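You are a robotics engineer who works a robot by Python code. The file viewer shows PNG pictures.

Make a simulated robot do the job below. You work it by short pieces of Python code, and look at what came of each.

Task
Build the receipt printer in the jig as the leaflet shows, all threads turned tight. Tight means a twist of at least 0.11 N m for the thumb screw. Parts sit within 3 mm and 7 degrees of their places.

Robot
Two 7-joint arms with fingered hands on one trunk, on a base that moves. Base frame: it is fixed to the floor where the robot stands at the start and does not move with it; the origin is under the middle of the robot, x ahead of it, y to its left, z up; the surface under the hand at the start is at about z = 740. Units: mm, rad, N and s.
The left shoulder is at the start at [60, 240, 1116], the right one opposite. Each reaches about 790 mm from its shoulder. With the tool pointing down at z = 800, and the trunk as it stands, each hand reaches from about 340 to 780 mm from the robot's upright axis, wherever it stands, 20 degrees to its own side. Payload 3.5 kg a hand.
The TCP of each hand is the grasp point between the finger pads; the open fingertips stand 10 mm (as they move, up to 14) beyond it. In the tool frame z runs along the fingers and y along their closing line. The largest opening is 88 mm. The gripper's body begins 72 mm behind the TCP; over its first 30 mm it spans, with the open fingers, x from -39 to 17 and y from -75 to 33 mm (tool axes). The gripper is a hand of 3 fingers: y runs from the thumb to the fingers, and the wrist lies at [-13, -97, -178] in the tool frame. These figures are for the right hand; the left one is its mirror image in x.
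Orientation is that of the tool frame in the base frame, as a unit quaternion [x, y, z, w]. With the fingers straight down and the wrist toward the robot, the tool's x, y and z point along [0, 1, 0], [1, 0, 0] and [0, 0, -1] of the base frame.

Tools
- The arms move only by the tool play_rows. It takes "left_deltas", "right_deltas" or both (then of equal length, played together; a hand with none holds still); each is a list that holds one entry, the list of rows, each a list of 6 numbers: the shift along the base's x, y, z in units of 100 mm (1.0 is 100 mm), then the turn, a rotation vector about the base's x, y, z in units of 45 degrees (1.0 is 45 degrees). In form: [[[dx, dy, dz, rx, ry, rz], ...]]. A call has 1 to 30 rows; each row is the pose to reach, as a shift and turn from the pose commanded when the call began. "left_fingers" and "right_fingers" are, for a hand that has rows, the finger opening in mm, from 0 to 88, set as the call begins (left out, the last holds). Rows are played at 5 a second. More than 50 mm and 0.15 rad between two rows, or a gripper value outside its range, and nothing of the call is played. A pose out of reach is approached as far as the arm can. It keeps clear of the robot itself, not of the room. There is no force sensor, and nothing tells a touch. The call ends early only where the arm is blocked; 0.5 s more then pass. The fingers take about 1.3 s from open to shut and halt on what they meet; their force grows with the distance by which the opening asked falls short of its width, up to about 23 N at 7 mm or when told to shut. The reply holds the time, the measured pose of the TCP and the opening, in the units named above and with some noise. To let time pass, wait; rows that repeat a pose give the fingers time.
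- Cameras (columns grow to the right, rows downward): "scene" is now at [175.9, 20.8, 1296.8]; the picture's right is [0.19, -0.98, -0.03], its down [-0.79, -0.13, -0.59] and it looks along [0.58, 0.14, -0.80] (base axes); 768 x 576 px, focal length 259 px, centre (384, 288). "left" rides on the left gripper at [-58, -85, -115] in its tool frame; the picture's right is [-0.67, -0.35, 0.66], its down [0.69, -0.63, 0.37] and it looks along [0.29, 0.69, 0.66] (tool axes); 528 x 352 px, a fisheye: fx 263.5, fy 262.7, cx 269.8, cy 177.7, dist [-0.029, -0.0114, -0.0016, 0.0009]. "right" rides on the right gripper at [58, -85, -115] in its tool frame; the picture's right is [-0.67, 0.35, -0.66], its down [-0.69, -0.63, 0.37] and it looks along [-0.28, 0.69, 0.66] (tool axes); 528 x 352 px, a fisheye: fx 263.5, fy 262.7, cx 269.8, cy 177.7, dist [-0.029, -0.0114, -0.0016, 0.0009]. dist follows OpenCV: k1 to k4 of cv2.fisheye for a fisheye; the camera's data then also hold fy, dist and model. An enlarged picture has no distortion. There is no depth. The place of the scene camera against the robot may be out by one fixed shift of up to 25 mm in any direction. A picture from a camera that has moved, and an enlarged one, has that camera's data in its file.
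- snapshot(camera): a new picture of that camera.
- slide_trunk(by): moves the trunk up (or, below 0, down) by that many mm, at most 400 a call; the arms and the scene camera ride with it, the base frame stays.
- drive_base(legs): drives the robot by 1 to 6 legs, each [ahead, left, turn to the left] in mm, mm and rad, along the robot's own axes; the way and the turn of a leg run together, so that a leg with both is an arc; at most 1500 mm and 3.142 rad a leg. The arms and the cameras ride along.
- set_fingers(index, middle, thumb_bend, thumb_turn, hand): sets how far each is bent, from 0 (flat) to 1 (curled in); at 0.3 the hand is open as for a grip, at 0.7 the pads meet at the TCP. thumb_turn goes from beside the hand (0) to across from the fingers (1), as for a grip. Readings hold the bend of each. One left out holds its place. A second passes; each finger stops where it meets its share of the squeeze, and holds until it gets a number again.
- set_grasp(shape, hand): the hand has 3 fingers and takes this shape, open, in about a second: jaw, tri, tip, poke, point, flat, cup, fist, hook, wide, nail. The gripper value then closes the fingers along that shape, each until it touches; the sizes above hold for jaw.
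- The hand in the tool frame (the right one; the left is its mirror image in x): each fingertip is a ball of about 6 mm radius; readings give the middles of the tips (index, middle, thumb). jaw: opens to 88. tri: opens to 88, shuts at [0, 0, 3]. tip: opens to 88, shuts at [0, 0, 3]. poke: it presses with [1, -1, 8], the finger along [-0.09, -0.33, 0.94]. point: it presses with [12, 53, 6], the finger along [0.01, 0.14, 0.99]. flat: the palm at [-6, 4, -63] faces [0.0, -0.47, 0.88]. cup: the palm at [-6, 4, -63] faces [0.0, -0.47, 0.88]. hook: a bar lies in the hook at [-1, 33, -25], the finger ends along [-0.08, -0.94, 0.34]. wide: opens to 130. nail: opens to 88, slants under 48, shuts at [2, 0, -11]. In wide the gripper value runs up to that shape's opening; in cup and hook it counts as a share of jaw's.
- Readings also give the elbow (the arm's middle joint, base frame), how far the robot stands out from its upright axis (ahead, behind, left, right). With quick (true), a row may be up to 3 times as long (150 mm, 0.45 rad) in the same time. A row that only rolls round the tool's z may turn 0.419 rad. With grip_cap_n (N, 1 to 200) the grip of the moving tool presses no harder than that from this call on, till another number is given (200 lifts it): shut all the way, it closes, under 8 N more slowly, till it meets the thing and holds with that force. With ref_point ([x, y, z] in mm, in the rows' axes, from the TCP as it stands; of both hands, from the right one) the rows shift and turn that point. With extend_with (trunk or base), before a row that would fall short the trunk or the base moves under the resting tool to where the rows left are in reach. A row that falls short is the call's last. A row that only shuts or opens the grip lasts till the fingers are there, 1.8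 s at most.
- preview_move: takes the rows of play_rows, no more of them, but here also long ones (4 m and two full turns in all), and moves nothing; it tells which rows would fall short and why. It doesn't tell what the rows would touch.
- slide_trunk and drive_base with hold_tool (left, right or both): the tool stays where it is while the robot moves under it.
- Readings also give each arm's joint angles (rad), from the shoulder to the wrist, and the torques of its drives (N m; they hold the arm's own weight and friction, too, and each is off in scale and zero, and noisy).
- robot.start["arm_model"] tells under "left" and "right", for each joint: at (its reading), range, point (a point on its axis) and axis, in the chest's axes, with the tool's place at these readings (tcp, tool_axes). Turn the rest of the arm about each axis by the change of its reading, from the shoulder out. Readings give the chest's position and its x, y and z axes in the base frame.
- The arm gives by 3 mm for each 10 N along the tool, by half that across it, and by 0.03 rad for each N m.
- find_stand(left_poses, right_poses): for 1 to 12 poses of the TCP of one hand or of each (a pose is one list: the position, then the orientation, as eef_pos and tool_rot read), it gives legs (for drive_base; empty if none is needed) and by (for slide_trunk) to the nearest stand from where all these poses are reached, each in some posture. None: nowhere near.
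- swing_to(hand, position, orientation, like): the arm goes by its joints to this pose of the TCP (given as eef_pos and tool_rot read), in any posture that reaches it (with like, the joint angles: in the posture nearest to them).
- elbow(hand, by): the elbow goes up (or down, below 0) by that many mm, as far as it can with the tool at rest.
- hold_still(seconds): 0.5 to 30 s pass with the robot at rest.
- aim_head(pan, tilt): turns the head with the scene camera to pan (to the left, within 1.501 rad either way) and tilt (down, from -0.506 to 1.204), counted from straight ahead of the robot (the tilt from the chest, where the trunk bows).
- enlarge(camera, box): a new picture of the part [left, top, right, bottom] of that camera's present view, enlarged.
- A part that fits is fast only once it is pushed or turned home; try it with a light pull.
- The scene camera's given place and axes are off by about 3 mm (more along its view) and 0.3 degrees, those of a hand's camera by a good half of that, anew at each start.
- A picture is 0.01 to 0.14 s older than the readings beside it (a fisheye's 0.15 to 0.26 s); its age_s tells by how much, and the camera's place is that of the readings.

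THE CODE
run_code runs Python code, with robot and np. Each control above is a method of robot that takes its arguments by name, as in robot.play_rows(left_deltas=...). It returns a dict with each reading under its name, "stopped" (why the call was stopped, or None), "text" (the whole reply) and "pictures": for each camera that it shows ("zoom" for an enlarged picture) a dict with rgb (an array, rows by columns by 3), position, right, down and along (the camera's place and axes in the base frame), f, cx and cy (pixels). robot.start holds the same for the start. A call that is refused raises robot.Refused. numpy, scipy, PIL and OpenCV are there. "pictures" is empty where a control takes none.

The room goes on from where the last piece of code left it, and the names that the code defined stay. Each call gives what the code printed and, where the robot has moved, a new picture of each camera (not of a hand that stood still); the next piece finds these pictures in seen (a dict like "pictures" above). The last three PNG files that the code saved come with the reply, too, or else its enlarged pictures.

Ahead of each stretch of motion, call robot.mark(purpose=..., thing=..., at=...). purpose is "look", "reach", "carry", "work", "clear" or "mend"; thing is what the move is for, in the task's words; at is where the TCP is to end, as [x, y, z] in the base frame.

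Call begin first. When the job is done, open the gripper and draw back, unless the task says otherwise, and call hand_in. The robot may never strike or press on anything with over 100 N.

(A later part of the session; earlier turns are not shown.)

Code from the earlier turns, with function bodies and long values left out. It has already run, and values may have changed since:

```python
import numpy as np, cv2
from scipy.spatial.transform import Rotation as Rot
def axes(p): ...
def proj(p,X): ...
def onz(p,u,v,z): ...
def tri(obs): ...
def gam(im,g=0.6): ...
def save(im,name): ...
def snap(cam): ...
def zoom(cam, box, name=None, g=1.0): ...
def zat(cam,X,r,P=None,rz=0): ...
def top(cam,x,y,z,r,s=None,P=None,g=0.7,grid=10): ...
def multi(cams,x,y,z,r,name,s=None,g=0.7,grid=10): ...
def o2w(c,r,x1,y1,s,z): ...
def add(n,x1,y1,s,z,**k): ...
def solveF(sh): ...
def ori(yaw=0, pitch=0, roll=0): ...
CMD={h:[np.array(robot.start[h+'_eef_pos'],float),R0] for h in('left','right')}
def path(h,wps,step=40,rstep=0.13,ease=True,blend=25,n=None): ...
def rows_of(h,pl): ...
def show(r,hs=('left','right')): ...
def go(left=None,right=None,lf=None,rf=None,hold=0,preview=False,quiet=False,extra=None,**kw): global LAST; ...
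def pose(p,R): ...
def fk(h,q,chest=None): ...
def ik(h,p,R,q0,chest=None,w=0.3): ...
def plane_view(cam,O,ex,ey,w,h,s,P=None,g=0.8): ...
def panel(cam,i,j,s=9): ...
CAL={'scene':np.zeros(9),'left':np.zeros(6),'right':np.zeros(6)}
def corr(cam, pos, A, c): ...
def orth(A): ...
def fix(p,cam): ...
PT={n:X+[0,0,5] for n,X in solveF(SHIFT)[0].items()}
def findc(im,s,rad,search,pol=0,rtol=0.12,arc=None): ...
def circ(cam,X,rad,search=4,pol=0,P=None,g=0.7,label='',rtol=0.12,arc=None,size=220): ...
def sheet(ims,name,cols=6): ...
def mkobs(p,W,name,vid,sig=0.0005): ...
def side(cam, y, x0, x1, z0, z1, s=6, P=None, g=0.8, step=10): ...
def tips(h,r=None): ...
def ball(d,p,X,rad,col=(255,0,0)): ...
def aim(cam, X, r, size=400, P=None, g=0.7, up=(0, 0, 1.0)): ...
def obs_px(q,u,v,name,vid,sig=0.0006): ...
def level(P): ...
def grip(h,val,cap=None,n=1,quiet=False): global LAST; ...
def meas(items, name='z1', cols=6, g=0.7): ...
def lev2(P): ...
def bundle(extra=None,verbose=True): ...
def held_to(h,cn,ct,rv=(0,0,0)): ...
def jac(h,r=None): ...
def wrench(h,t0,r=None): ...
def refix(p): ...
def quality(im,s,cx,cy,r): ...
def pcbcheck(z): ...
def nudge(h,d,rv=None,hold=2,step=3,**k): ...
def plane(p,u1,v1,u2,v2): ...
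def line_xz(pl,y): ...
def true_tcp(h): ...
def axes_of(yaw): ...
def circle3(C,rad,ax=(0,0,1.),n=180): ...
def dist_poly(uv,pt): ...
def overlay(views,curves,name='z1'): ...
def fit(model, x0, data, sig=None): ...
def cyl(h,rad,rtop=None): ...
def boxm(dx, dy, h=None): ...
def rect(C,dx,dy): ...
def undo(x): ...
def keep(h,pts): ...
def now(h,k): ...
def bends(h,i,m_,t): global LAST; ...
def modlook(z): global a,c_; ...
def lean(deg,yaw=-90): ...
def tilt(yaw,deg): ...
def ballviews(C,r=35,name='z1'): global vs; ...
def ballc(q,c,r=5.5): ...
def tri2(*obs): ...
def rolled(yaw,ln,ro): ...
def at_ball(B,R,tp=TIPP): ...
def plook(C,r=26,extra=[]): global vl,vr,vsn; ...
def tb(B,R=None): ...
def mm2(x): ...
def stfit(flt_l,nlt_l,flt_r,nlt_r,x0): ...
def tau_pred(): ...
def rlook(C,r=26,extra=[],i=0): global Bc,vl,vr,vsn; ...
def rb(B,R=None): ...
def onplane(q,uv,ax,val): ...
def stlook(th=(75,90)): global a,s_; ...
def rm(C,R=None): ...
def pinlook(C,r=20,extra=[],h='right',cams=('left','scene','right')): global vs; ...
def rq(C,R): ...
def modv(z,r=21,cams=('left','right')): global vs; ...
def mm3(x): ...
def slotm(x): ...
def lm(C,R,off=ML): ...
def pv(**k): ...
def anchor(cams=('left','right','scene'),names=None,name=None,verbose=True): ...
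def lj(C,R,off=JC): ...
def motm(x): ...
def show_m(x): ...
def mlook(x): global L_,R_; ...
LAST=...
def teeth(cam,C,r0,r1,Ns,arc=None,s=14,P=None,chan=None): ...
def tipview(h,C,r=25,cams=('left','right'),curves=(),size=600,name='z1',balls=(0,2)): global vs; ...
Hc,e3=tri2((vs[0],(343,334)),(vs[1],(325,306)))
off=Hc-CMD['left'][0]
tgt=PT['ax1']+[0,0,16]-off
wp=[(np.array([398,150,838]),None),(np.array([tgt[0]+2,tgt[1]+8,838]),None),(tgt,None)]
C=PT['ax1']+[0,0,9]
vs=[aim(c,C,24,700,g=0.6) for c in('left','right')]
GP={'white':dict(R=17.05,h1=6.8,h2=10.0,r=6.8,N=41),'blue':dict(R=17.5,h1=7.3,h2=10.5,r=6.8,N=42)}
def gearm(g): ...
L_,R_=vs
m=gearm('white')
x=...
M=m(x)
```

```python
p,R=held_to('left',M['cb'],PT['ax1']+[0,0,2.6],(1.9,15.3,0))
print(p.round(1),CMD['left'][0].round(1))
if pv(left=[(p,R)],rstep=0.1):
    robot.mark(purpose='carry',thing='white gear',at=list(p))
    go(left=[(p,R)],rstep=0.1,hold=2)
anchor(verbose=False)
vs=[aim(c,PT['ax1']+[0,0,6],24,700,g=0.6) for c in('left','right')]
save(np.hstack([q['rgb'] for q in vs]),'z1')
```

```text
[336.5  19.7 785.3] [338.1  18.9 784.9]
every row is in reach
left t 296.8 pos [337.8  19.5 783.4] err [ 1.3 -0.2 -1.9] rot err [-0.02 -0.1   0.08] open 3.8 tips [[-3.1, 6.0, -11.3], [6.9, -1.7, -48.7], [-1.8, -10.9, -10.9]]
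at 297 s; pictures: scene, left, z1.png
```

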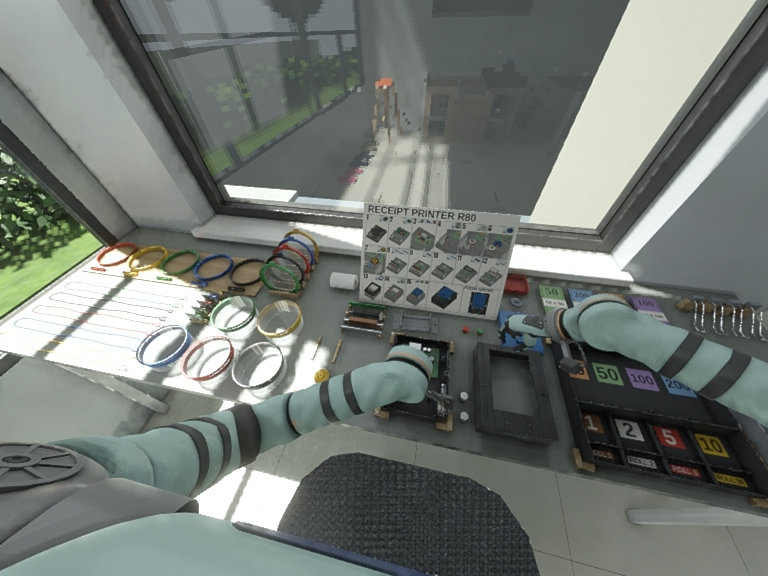

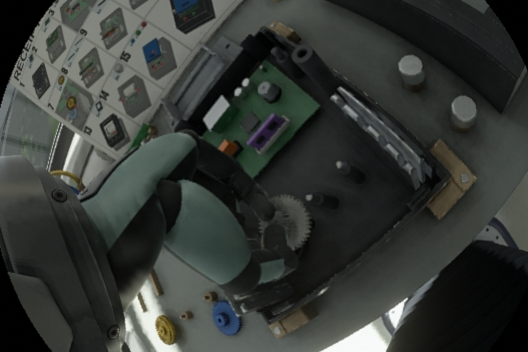

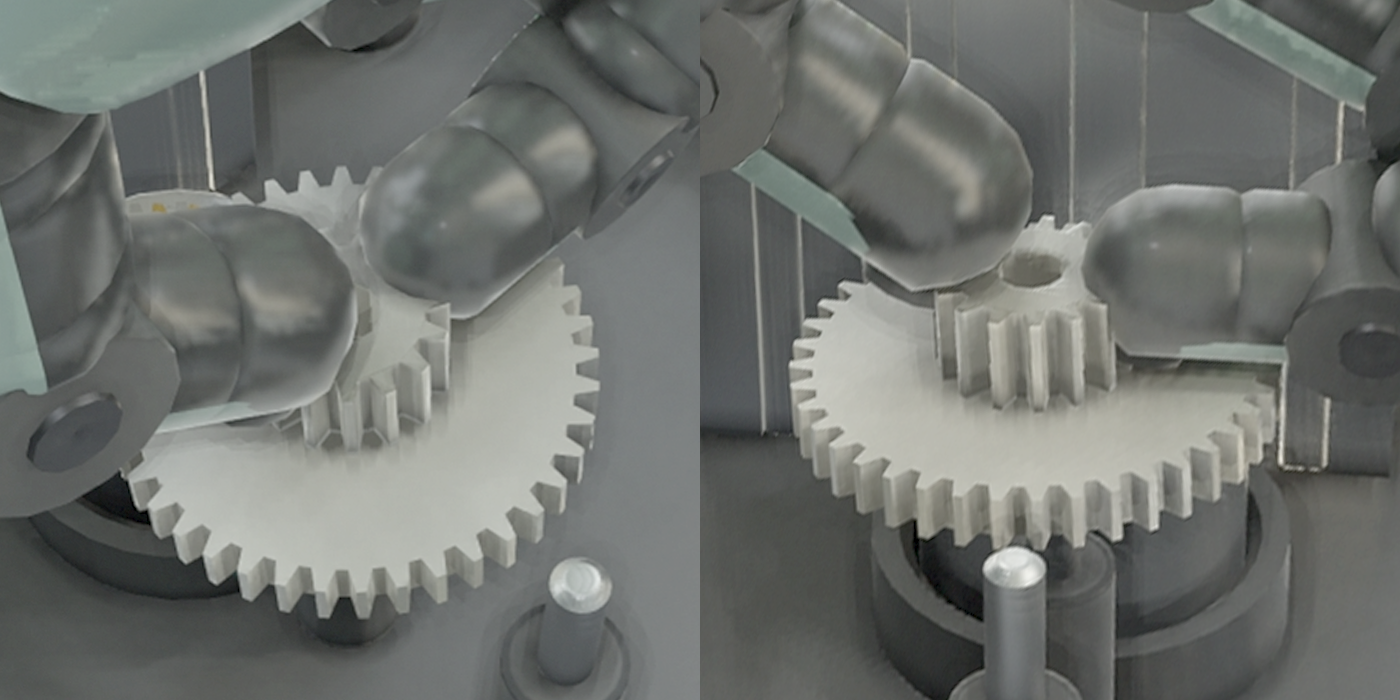

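```python
from scipy.optimize import minimize
from scipy.ndimage import gaussian_filter, map_coordinates
def gear_outline(N,Rr,Rt,wt,wr,k=3):
    P=[];Nn=[]
    t=(np.arange(k)+.5)/k
    for i in range(N):
        a=2*np.pi*i/N; R2=np.array([[np.cos(a),-np.sin(a)],[np.sin(a),np.cos(a)]])
        a2=2*np.pi/N; nx=np.array([Rr*np.cos(a2)+wr/2*np.sin(a2),Rr*np.sin(a2)-wr/2*np.cos(a2)])
        V=np.array([[Rr,-wr/2],[Rt,-wt/2],[Rt,wt/2],[Rr,wr/2],nx])
        for j in range(4):
            d=V[j+1]-V[j]; n=np.array([d[1],-d[0]])/np.linalg.norm(d)
            for s in (t if j in(0,2) else t[1:2]): P.append(R2@(V[j]+s*d)); Nn.append(R2@n)
    return np.array(P),np.array(Nn)
def gearfit(g,views,x0,chan=(1/3,1/3,1/3),thr=None,free=(0,1,2,3,4,5),arc=115,hole=True,prior=None,name='z1',extra=()):
    G=GP[g]; P2,N2=gear_outline(G['N'],G['R']-G.get('td',1.8),G['R'],0.65,1.45)
    th=np.linspace(0,2*np.pi,40,endpoint=False); H2=np.c_[np.cos(th),np.sin(th)]
    def pts(x):
        R=Rot.from_rotvec(np.radians([x[3],x[4],0]))*Rot.from_euler('z',x[5],degrees=True); C=np.array(x[:3])
        f=lambda A,z:C+R.apply(np.c_[A,np.full(len(A),z)])
        return f,R
    x=np.array(x0,float)
    for sg,dl in((4,0.3),(2,0.2),(1.2,0.14)):
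        gs=[gaussian_filter(q['rgb'].astype(float)@np.array(chan),sg) for q in views]
        f,R=pts(x); masks=[]
        for q,gi in zip(views,gs):
            Wp=f(P2,-G['h1']); d=(q['position']-x[:3])[:2]; d/=np.linalg.norm(d); e=(Wp-f(np.zeros((1,2)),-G['h1']))[:,:2]; e/=np.linalg.norm(e,axis=1)[:,None]
            uv=proj(q,f(P2*(G['R']-3)/np.linalg.norm(P2,axis=1)[:,None],-G['h1'])); val=map_coordinates(gi,[uv[:,1],uv[:,0]],order=1)
            m=(e@d>np.cos(np.radians(arc))); m&=val>0.8*np.percentile(val[m],70); masks.append(m)
        def sc(y):
            xx=x.copy(); xx[list(free)]=y; f,R=pts(xx); s=0
            for q,gi,m in zip(views,gs,masks):
                a=proj(q,f(P2[m]-dl*N2[m],-G['h1'])); b=proj(q,f(P2[m]+dl*N2[m],-G['h1']))
                s+=np.tanh((map_coordinates(gi,[a[:,1],a[:,0]],order=1)-map_coordinates(gi,[b[:,1],b[:,0]],order=1))/25).sum()
                if hole:
                    a=proj(q,f(H2*(2.25+dl),0)); b=proj(q,f(H2*(2.25-dl),0)); s+=np.tanh((map_coordinates(gi,[a[:,1],a[:,0]],order=1)-map_coordinates(gi,[b[:,1],b[:,0]],order=1))/25).sum()
            return -s
        best=None; pit=360/G['N']
        for ph in (np.arange(4)*pit/4 if sg==4 else [0]):
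            y=x.copy(); y[5]+=ph; y=y[list(free)]; sim=np.vstack([y,y+np.diag(np.array([.4,.4,.4,1.5,1.5,1.5])[list(free)])*sg/4])
            r=minimize(sc,y,method='Nelder-Mead',options=dict(initial_simplex=sim,xatol=0.01,fatol=0.01,maxfev=700))
            if best is None or r.fun<best.fun: best=r
        x[list(free)]=best.x
    f,R=pts(x); x[5]=(x[5]+pit/2)%pit-pit/2; a=R.apply([0,0,1.]); cb=x[:3]-a*G['h2']
    print('gear',x.round(2),'score %.0f of %d'%(-best.fun,sum(m.sum() for m in masks)),'bottom',cb.round(2))
    overlay(views,[(f(np.vstack([P2,P2[:1]]),-G['h1']),(255,0,0)),(f(np.vstack([H2,H2[:1]])*2.25,0),(255,0,0)),(circle3(cb,G['R'],a),(0,255,255))]+list(extra),name)
    return x,cb
GP['white']['h1']=7.0
Hc,e=tri2((vs[0],(340,315)),(vs[1],(334,268))); print(Hc,e)
x,cb=gearfit('white',vs,[Hc[0],Hc[1],Hc[2],0,0,0])
```

```text
[335.09532793  16.02635329 791.96484817] 0.3102443368575596
gear [335.17  15.76 792.57  -0.13  -2.65   3.67] score 251 of 333 bottom [335.64  15.74 782.58]
at 297 s; pictures: z1.png
```

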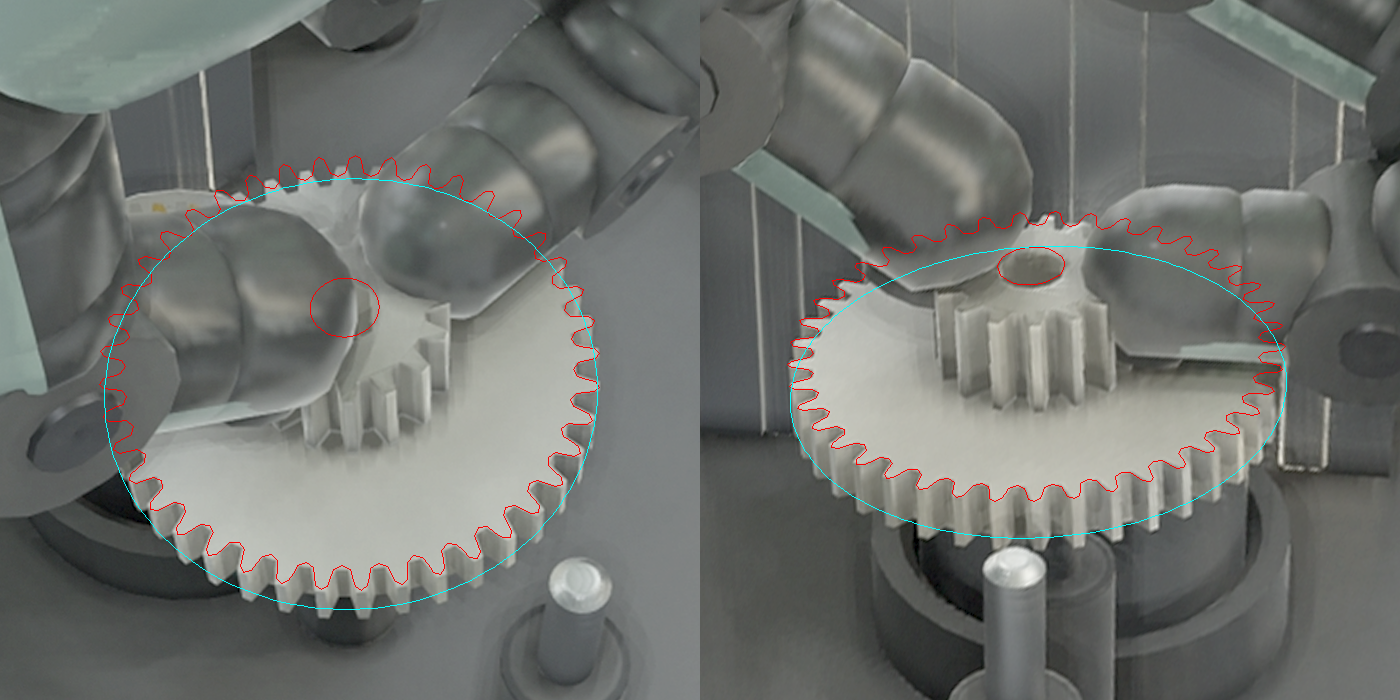

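```python
import io,contextlib
for Rr in (16.5,16.7,16.9):
    for h1 in (6.5,7.0):
        GP['white'].update(R=Rr,h1=h1,h2=h1+3.8); print(Rr,h1,end=' '); gearfit('white',vs,x,arc=150)
GP['white'].update(R=16.7,h1=6.5,h2=10.3); x,cb=gearfit('white',vs,x,arc=150)
```

```text
16.5 6.5 gear [334.88  14.8  792.99   1.17  -4.08   3.62] score 153 of 344 bottom [335.61  15.01 782.72]
16.5 7.0 gear [335.1   14.88 793.11   0.51  -2.4    3.94] score 148 of 349 bottom [335.55  14.98 782.32]
16.7 6.5 gear [334.94  15.13 792.73   0.96  -3.93   3.49] score 188 of 344 bottom [335.65  15.3  782.46]
16.7 7.0 gear [335.11  15.21 792.93   0.35  -2.79   3.71] score 179 of 348 bottom [335.64  15.28 782.15]
16.9 6.5 gear [334.96  15.48 792.48   0.76  -3.71   3.5 ] score 224 of 346 bottom [335.62  15.61 782.2 ]
16.9 7.0 gear [335.14  15.61 792.67   0.04  -2.93   3.48] score 218 of 347 bottom [335.69  15.62 781.88]
gear [334.94  15.13 792.73   0.96  -3.93   3.49] score 188 of 344 bottom [335.65  15.3  782.46]
at 297 s; pictures: z1.png
```

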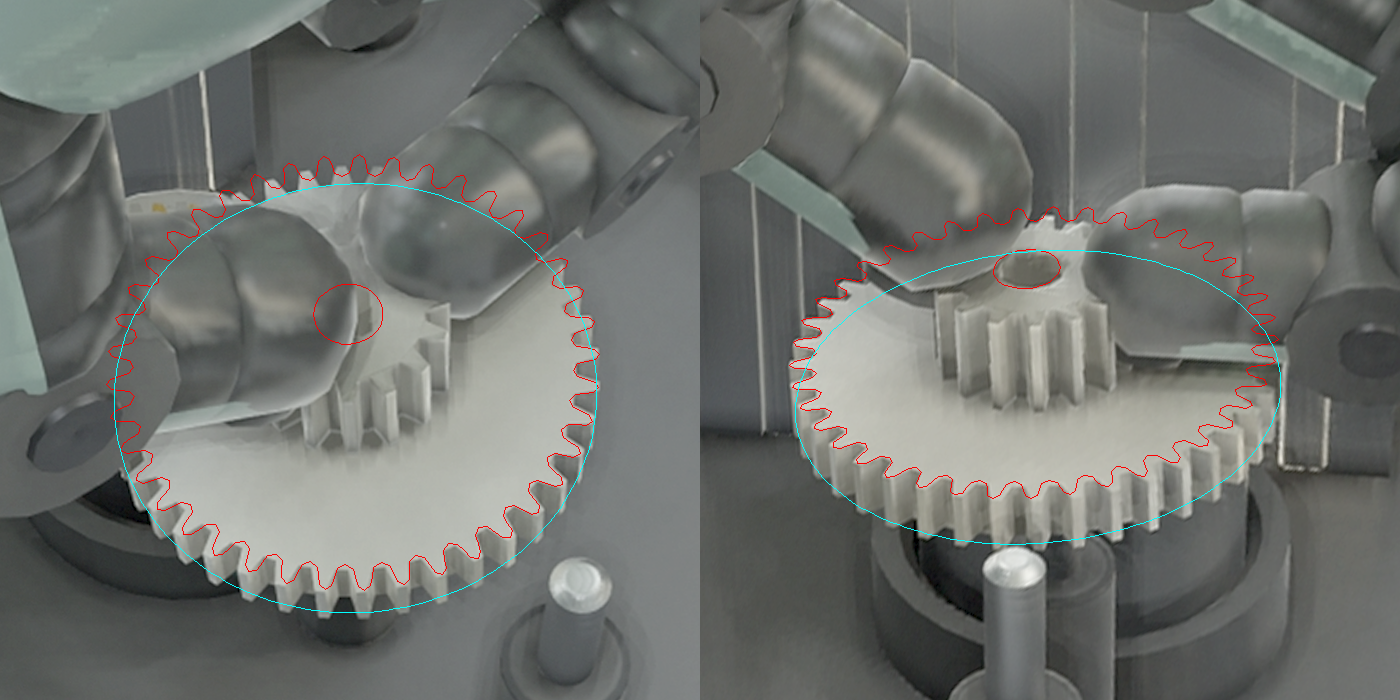

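```python
GP['white'].update(R=17.2,h1=6.5,h2=10.5); GP['blue'].update(R=17.6,h1=6.5,h2=10.5)
for tx in (0,-3,-6):
    x,cb=gearfit('white',vs,[335.3,16.2,792.1,tx,-2,3.5],arc=180)
```

```text
gear [335.2   15.81 792.14   0.02  -2.69   3.73] score 275 of 388 bottom [335.7   15.82 781.65]
gear [335.2   15.81 792.13   0.    -2.66   3.75] score 276 of 390 bottom [335.69  15.81 781.64]
gear [335.2   15.81 792.14   0.03  -2.69   3.73] score 275 of 388 bottom [335.7   15.82 781.65]
at 297 s; pictures: z1.png
```

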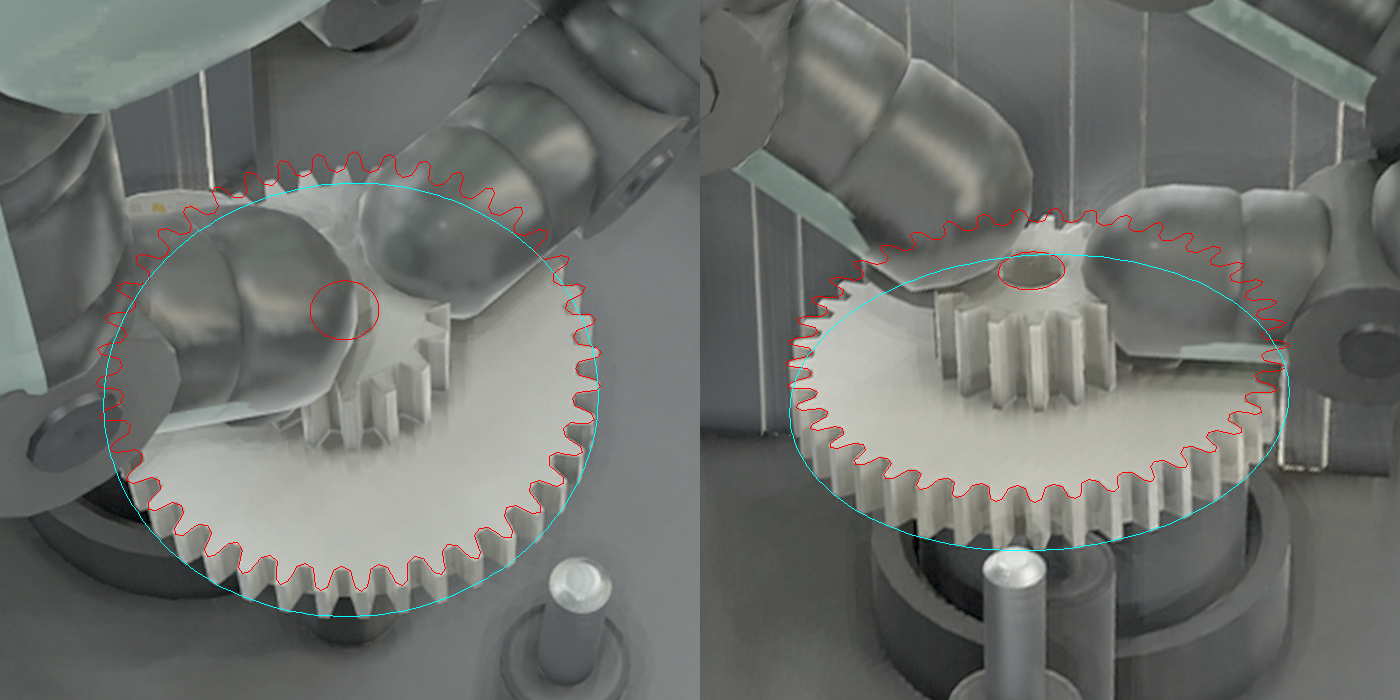

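```python
t0=np.array(LAST['left_joint torques'])
p,R=held_to('left',[335.7,16.0,781.6],[336.33,16.62,780.6],(0.8,2.7,2.2))
robot.mark(purpose='carry',thing='white gear',at=list(p-[0,0,12.5]))
go(left=[(p,R),(p-[0,0,7.5],R)],step=2.0,rstep=0.04,ease=False,blend=0,hold=2); print(wrench('left',t0))
anchor(verbose=False)
vs=[aim(c,PT['ax1']+[0,0,-1],24,700,g=0.6) for c in('left','right')]
x,cb=gearfit('white',vs,[336.3,16.6,783.6,0,0,5.9],arc=150)
```

```text
left t 298.5 pos [336.   20.1 776.2] err [-1.1 -0.2 -0.6] rot err [ 0.27 -0.05 -0.1 ] open 3.8 tips [[-3.1, 6.0, -11.3], [6.9, -1.7, -48.7], [-1.8, -10.9, -10.9]]
(array([ 0.9 ,  0.92,  0.58, -0.14,  0.18,  0.04]), array([0.6, 0.1, 0.1]))
gear [336.5   17.31 784.32   0.19  -0.58  -3.61] score 298 of 342 bottom [336.61  17.34 773.83]
at 299 s; pictures: scene, left, z1.png
```

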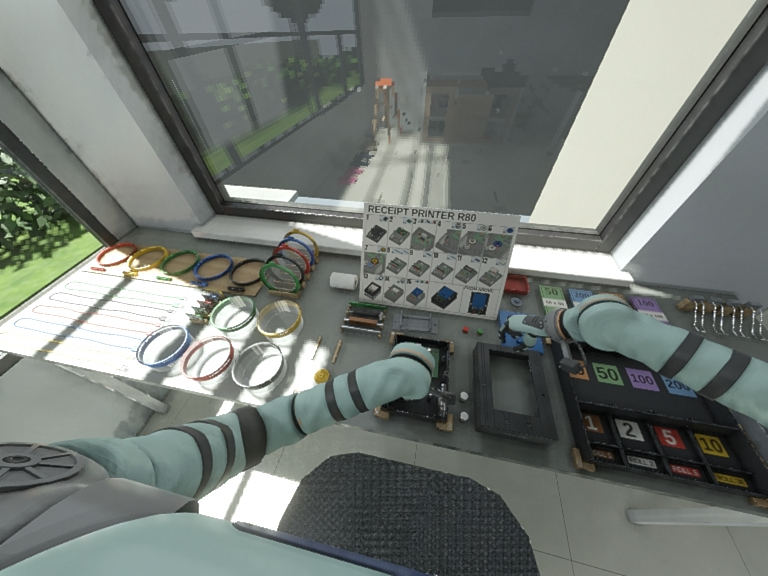

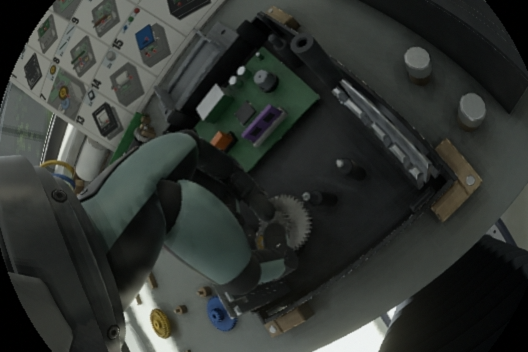

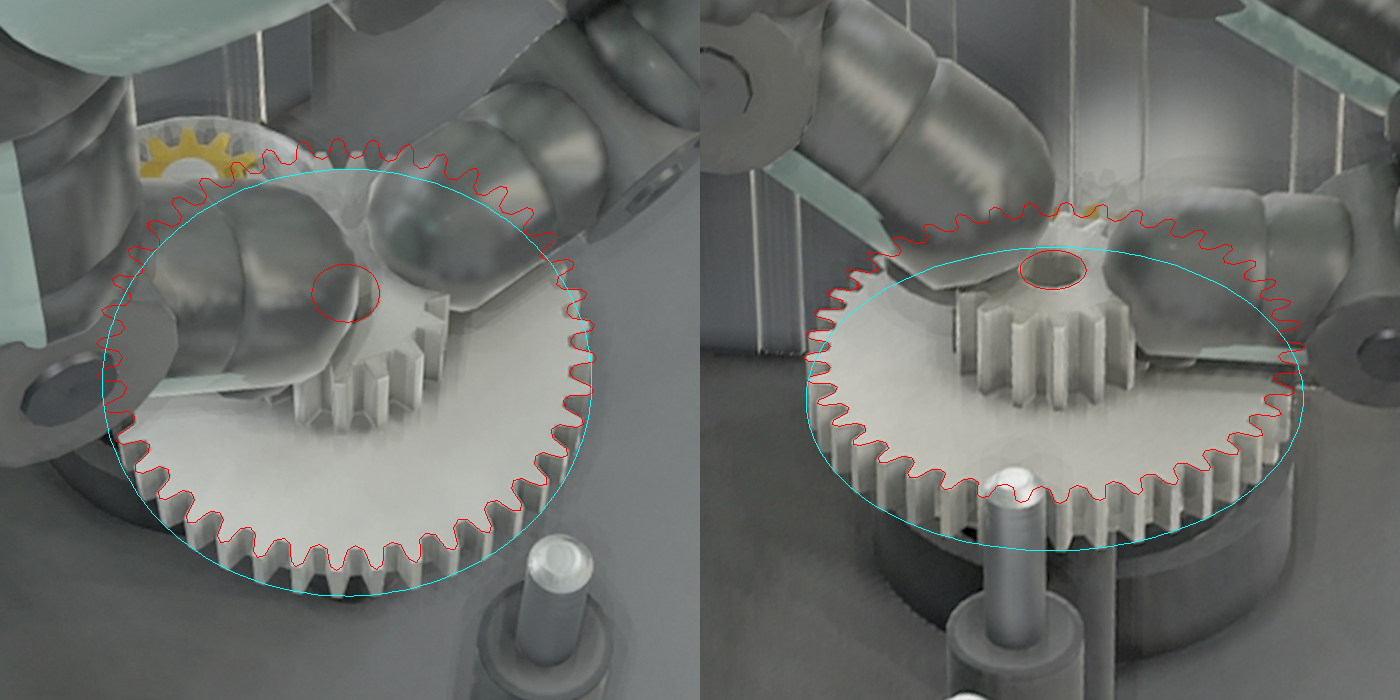

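```python
GP['white'].update(R=16.8,N=40)
x,cb=gearfit('white',vs,[336.3,16.8,784.3,0,0,0],arc=180)
ph=x[5]; print('teeth near 90:',[round(ph+9*k,1) for k in (9,10,11)])
```

```text
gear [336.31  16.87 784.28   0.24  -0.06  -0.55] score 286 of 374 bottom [336.32  16.92 773.78]
teeth near 90: [np.float64(80.5), np.float64(89.5), np.float64(98.5)]
at 299 s; pictures: z1.png
```

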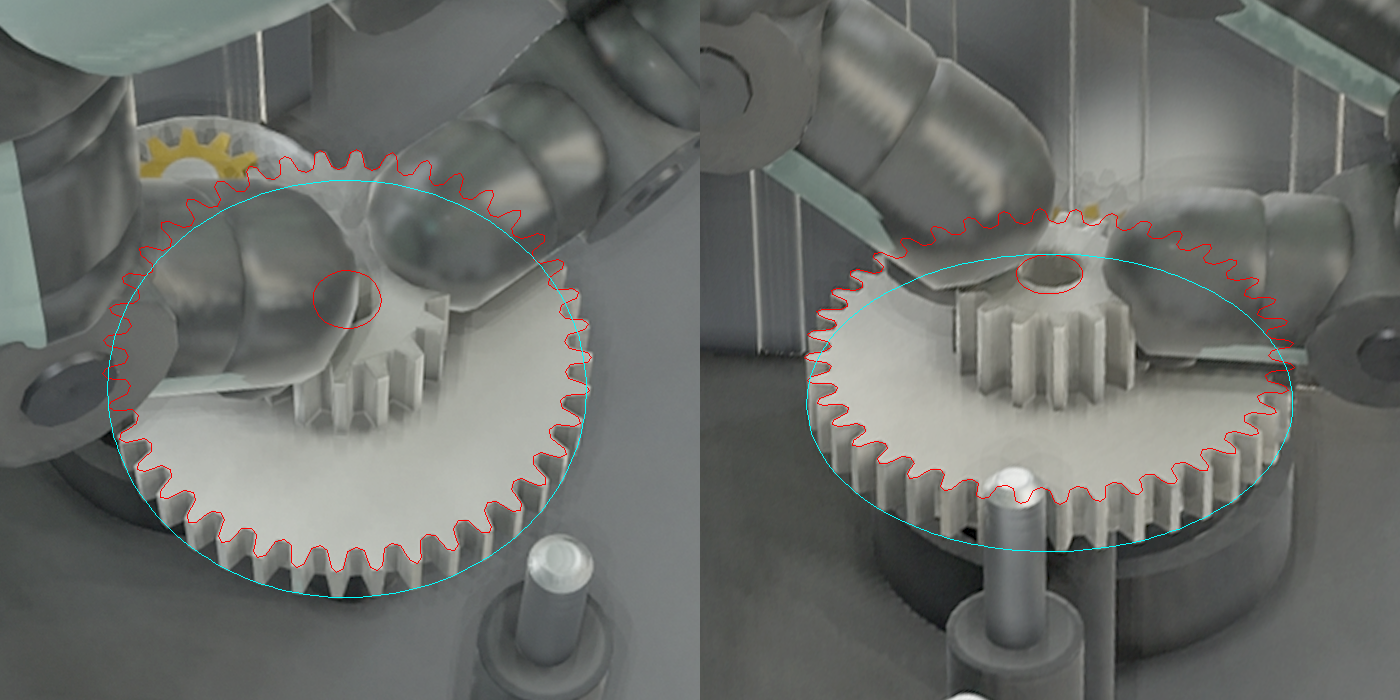

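```python
GP['white'].update(h1=6.8,h2=10.7)
p,R=held_to('left',[336.33,16.8,773.8],[336.33,16.62,772.8],(0,0,-4.6))
go(left=[(p,R),(p-[0,0,5.5],R)],step=2.0,rstep=0.05,ease=False,blend=0,hold=2); print(wrench('left',t0))
anchor(verbose=False)
vs=[aim(c,PT['ax1']+[0,0,-7],24,700,g=0.6) for c in('left','right')]
x,cb=gearfit('white',vs,[336.3,16.6,778,0,0,4],arc=150)
```

```text
left t 300.1 pos [337.6  18.7 770.2] err [ 0.3 -1.5 -0.1] rot err [-0.13 -0.09 -0.11] open 3.8 tips [[-3.1, 6.0, -11.3], [6.9, -1.7, -48.7], [-1.8, -10.9, -10.9]]
(array([ 0.05,  0.12, -0.32,  0.02, -0.04,  0.04]), array([ 0.3,  0.1, -0.4]))
gear [336.09  16.39 777.36   0.47  -0.11   3.3 ] score 275 of 323 bottom [336.11  16.48 766.66]
at 300 s; pictures: scene, left, z1.png
```

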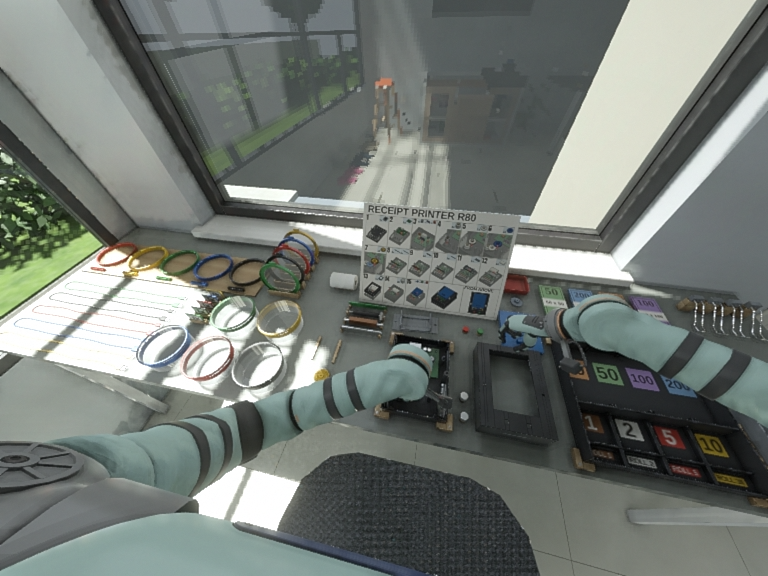

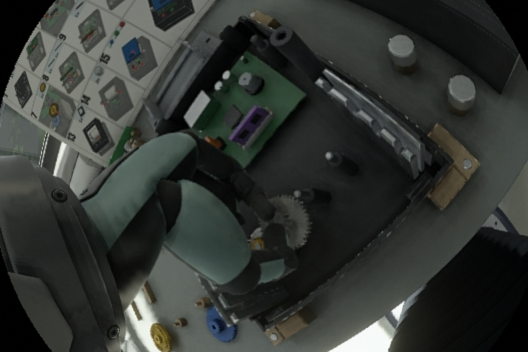

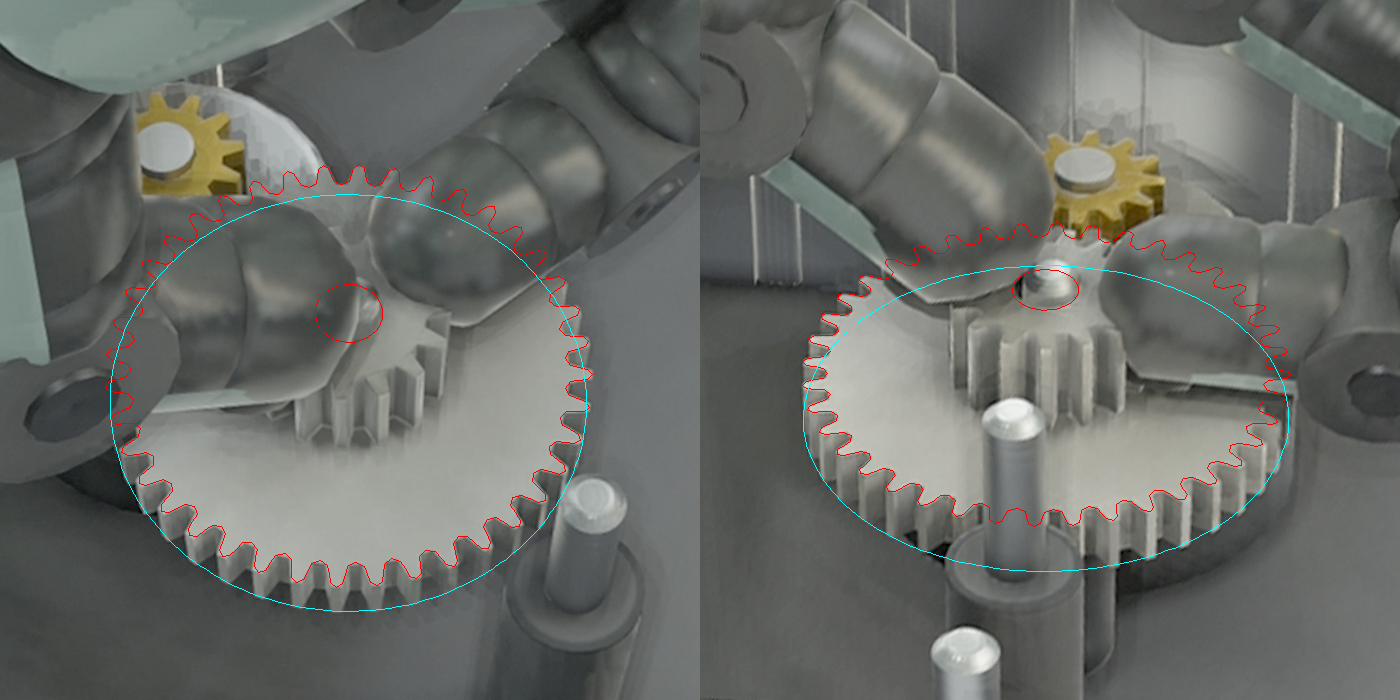

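```python
robot.mark(purpose='work',thing='white gear',at=list(CMD['left'][0]-[0,0,2.5]))
nudge('left',[0,0,-2.5],hold=1,step=2); print(wrench('left',t0))
robot.mark(purpose='clear',thing='white gear',at=list(CMD['left'][0]+[0,0,60]))
c=CMD['left'][0].copy()
go(left=[(c+[0,0,0.8],None)],lf=24,n=2,hold=0,ease=False)
anchor(verbose=False)
vs=[aim(c_,PT['ax1']+[0,0,-7],24,700,g=0.6) for c_ in('left','right')]
x,cb=gearfit('white',vs,[336.3,16.6,777,0,0,4],arc=150)
```

```text
left t 300.8 pos [337.   19.8 769.4] err [-0.3 -0.4  1.6] rot err [-0.2  -0.03 -0.02] open 3.7 tips [[-3.1, 6.0, -11.3], [6.9, -1.7, -48.7], [-2.1, -11.2, -11.8]]
   torques [6.71, -1.03, 2.36, 3.81, -0.15, -0.1, 0.06]
(array([-0.99,  0.22,  2.84,  0.04, -0.08,  0.05]), array([-0.6,  0.3,  2.8]))
left t 302.5 pos [335.2  21.  768.9] err [-2.1  0.8  0.3] rot err [-0.13 -0.09 -0.11] open 26.0 tips [[-0.3, 17.3, -9.9], [6.8, -2.5, -40.2], [-2.5, -18.8, -12.9]]
gear [336.11  16.49 777.22   0.25   0.03   4.08] score 400 of 456 bottom [336.11  16.54 766.52]
at 303 s; pictures: scene, left, z1.png
```

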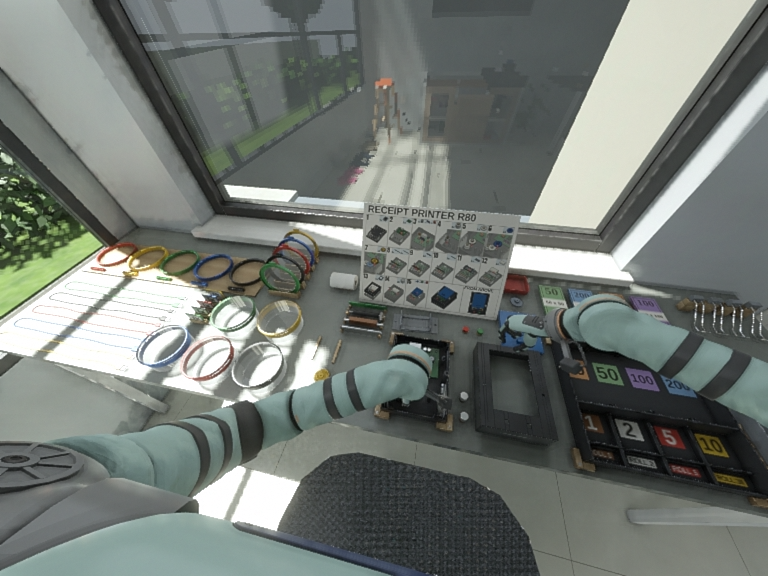

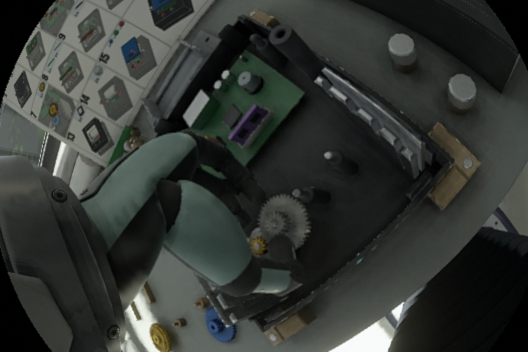

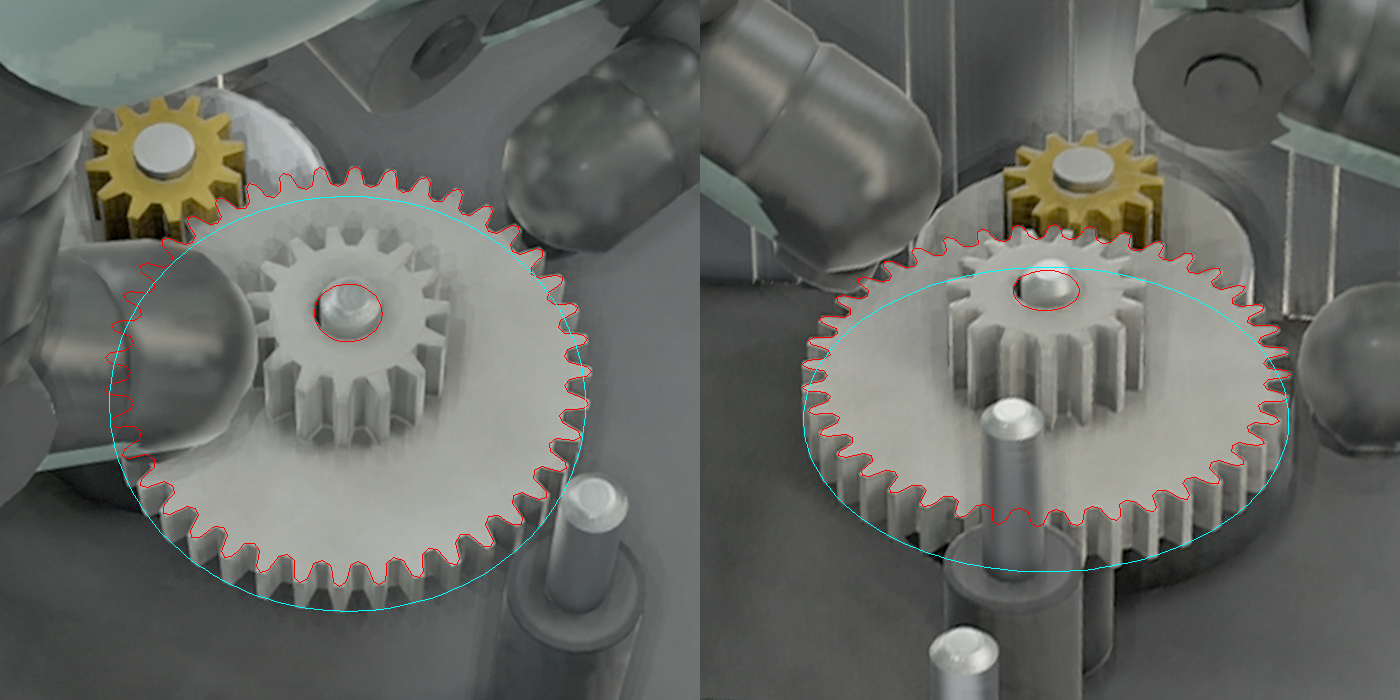

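```python
WH=x.copy()
vs=[aim(c_,PT['ax1']+[2,0,-2],36,700,g=0.6) for c_ in('left','right')]
save(np.hstack([q['rgb'] for q in vs]),'z1')
im,p=top('left',330,140,750,35); save(im,'z2')
```

```text
at 303 s; pictures: z1.png, z2.png
```

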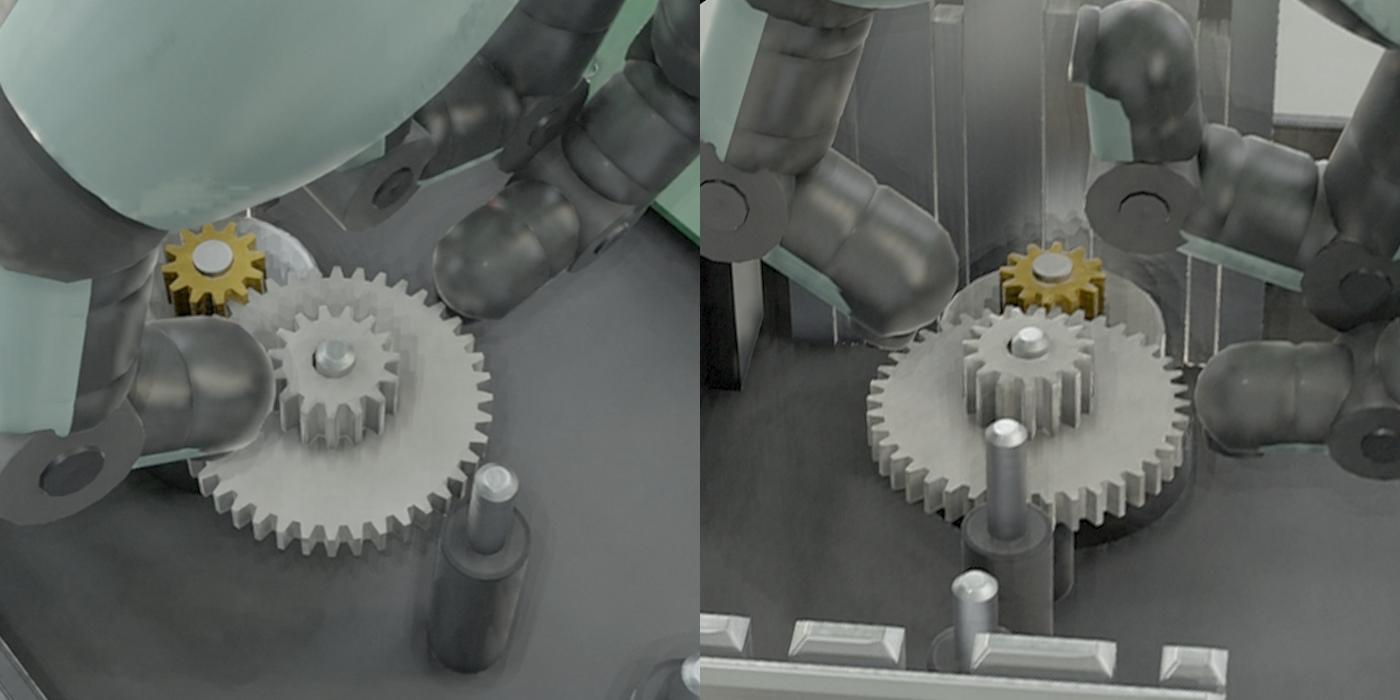

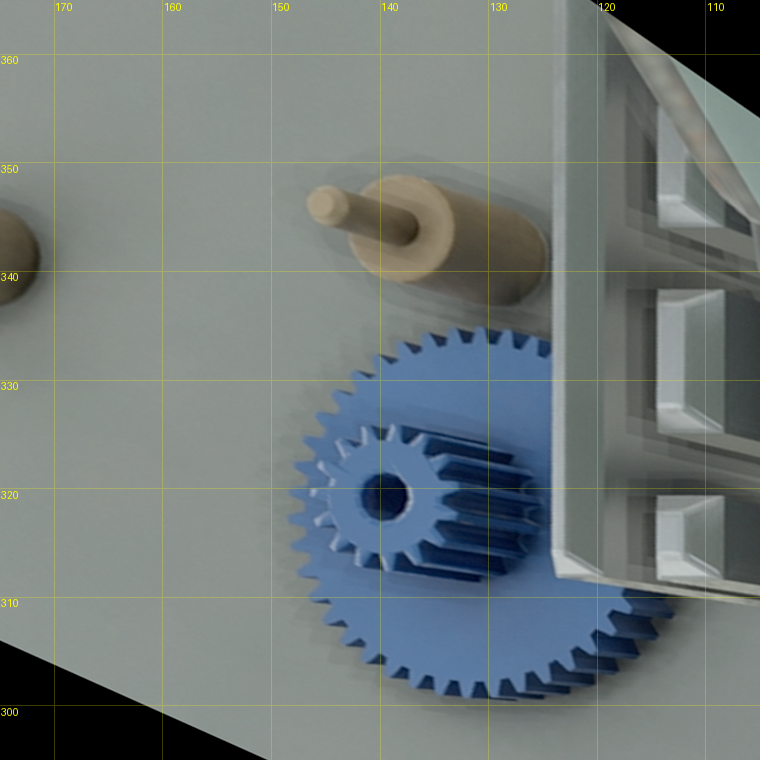

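```python
Bi,e1=tri2((vs[0],(488,262)),(vs[1],(550,395))); Bt,e2=tri2((vs[0],(207,383)),(vs[1],(197,268)))
Pl=snap('left'); Rm=CMD['left'][1]
def toolframe(h,P=None):
    # tool pose implied by the anchored hand camera
    P=P or snap(h); p0,A0=corr(h,*P['raw'],CAL[h]); p1,A1=P['position'],axes(P)
    Rr=Rot.from_matrix(A1.T@A0)*Rot.from_quat(LAST[h+'_tool_rot']); return p1,Rr
pc,Rr=toolframe('left',Pl)
BN=[Rr.inv().apply(B-pc) for B in(Bi,Bt)]; print(Bi.round(1),Bt.round(1),e1,e2,'rel cam, tool axes',np.round(BN,1).tolist(), 'tool',np.round(np.array(BN)+[-58,-85,-115],1).tolist())
B=PT['blue']; RB=ori(-45,-2.5,0)
NP=np.array([-1.8,-1.2,-9.2])
tg,_=at_ball(B+[0,0,9],RB,NP)
c=CMD['left'][0]
wp=[(c+[1,0,12],None),(np.array([336,25,838]),ori(-10,6,0)),(np.array([tg[0],tg[1]-8,835]),RB),(tg,RB)]
if pv(left=wp):
    robot.mark(purpose='reach',thing='blue gear',at=list(tg))
    go(left=wp,lf=19,hold=3,blend=18)
anchor()
vs=[aim(c_,B+[0,0,2],28,700,g=0.6) for c_ in('left','scene')]
save(np.hstack([q['rgb'] for q in vs]),'z1')
```

```text
[359.3  17.6 772.2] [322.4  18.8 784.7] 0.26479460984467373 0.006840911189852466 rel cam, tool axes [[58.3, 105.3, 103.9], [58.2, 66.4, 103.3]] tool [[0.3, 20.3, -11.1], [0.2, -18.6, -11.7]]
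every row is in reach
left t 306.1 pos [323.1 136.7 750.6] err [ 1.6 -2.3 -0. ] rot err [-0.04  0.15 -0.08] open 18.9 tips [[-2.0, 16.2, -10.8], [7.4, -2.5, -38.3], [-0.7, -16.1, -10.7]]
left anchors ['postL', 'blue'] corr [ 0.1   0.45 -0.57] [-0.1  0.   0.3] res [0.02 0.03]
right anchors ['postR', 'nailBR', 'nailFL', 'crR', 'screwA', 'screwB', 'nailFR'] corr [ 0.36 -0.16  0.48] [ 1.2 -0.1  0.2] res [0.08 0.05 0.06 0.05 0.05 0.03 0.1 ]
scene anchors ['postL', 'postR', 'nailBR', 'nailFL', 'nailFR', 'crR', 'blue', 'screwA', 'screwB'] corr [ 0.04  0.33 -0.08] [ 0.3 -0.3 -0.3] res [0.12 0.07 0.1  0.03 0.14 0.11 0.07 0.03 0.06]
at 306 s; pictures: scene, left, z1.png
```

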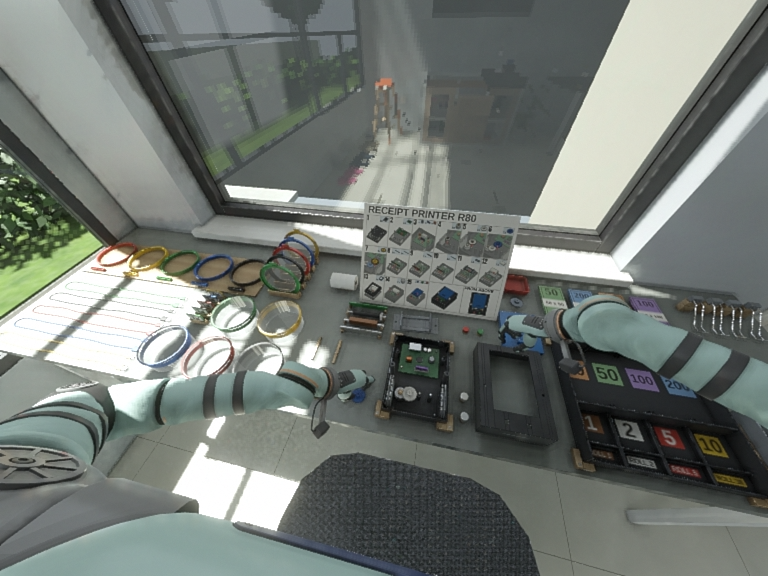

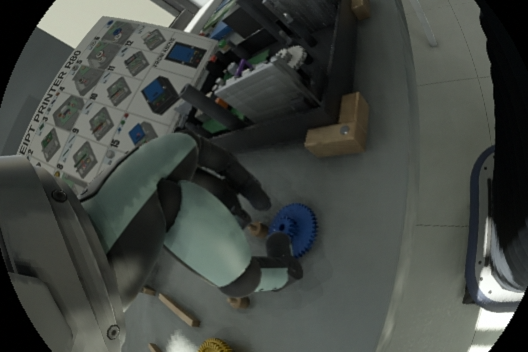

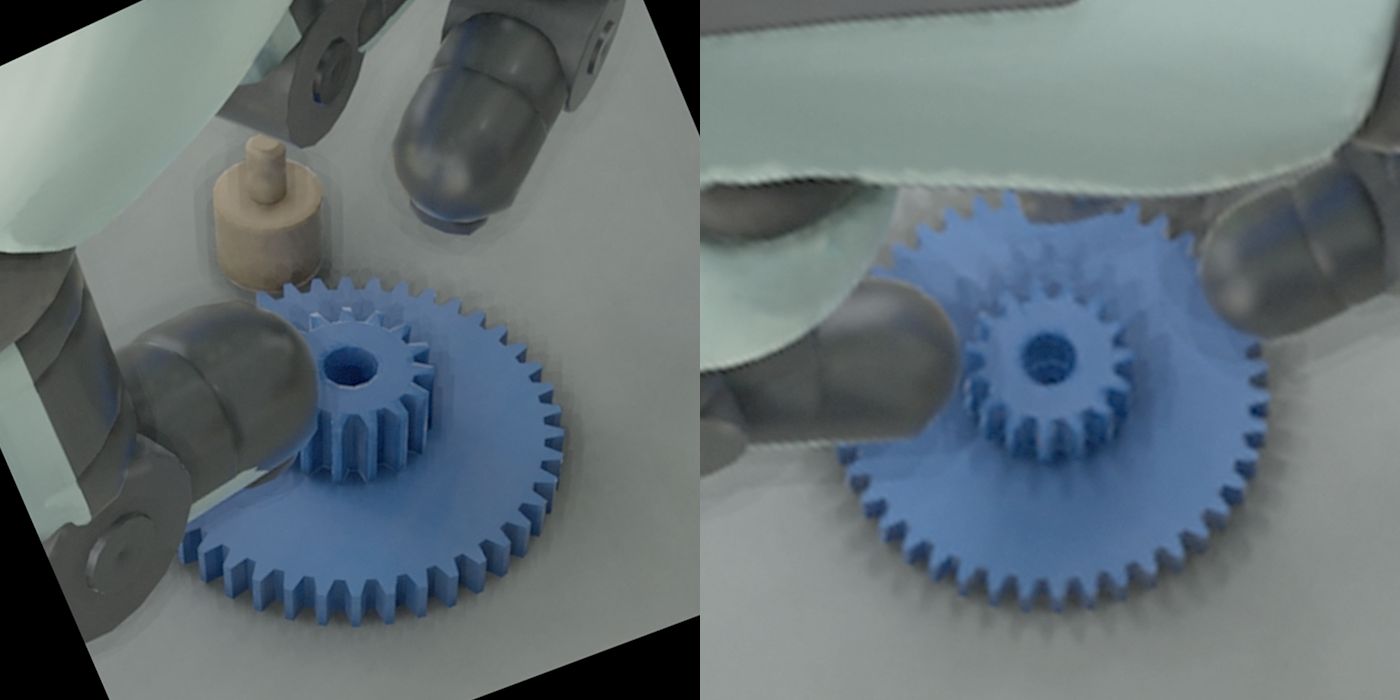

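```python
Bi,e1=tri2((vs[0],(457,157)),(vs[1],(565,272))); Bt,e2=tri2((vs[0],(243,378)),(vs[1],(182,357)))
print(Bi.round(1),Bt.round(1),round(e1,2),round(e2,2),'mid',((Bi+Bt)/2).round(1),'gear',B.round(1))
pc,Rr=toolframe('left'); print('tool',np.round([Rr.inv().apply(X-pc)+[-58,-85,-115] for X in(Bi,Bt)],1).tolist())
overlay(vs,[(circle3(X,5.9,q['along']),(0,255,0)) for X in(Bi,Bt) for q in vs],'z2')
xb,cb=gearfit('blue',vs,[*B,0,0,-2],chan=(-1,0,1.5),arc=180)
```

```text
[331.3 126.5 760.1] [309.2 148.6 761.8] 0.69 0.29 mid [320.2 137.5 760.9] gear [319.1 138.8 750.8]
tool [[-0.6, 16.1, -9.3], [-0.8, -15.1, -12.3]]
gear [318.69 138.74 750.68   0.29  -0.98  -2.08] score 336 of 508 bottom [318.87 138.79 740.19]
at 306 s; pictures: z2.png, z1.png
```

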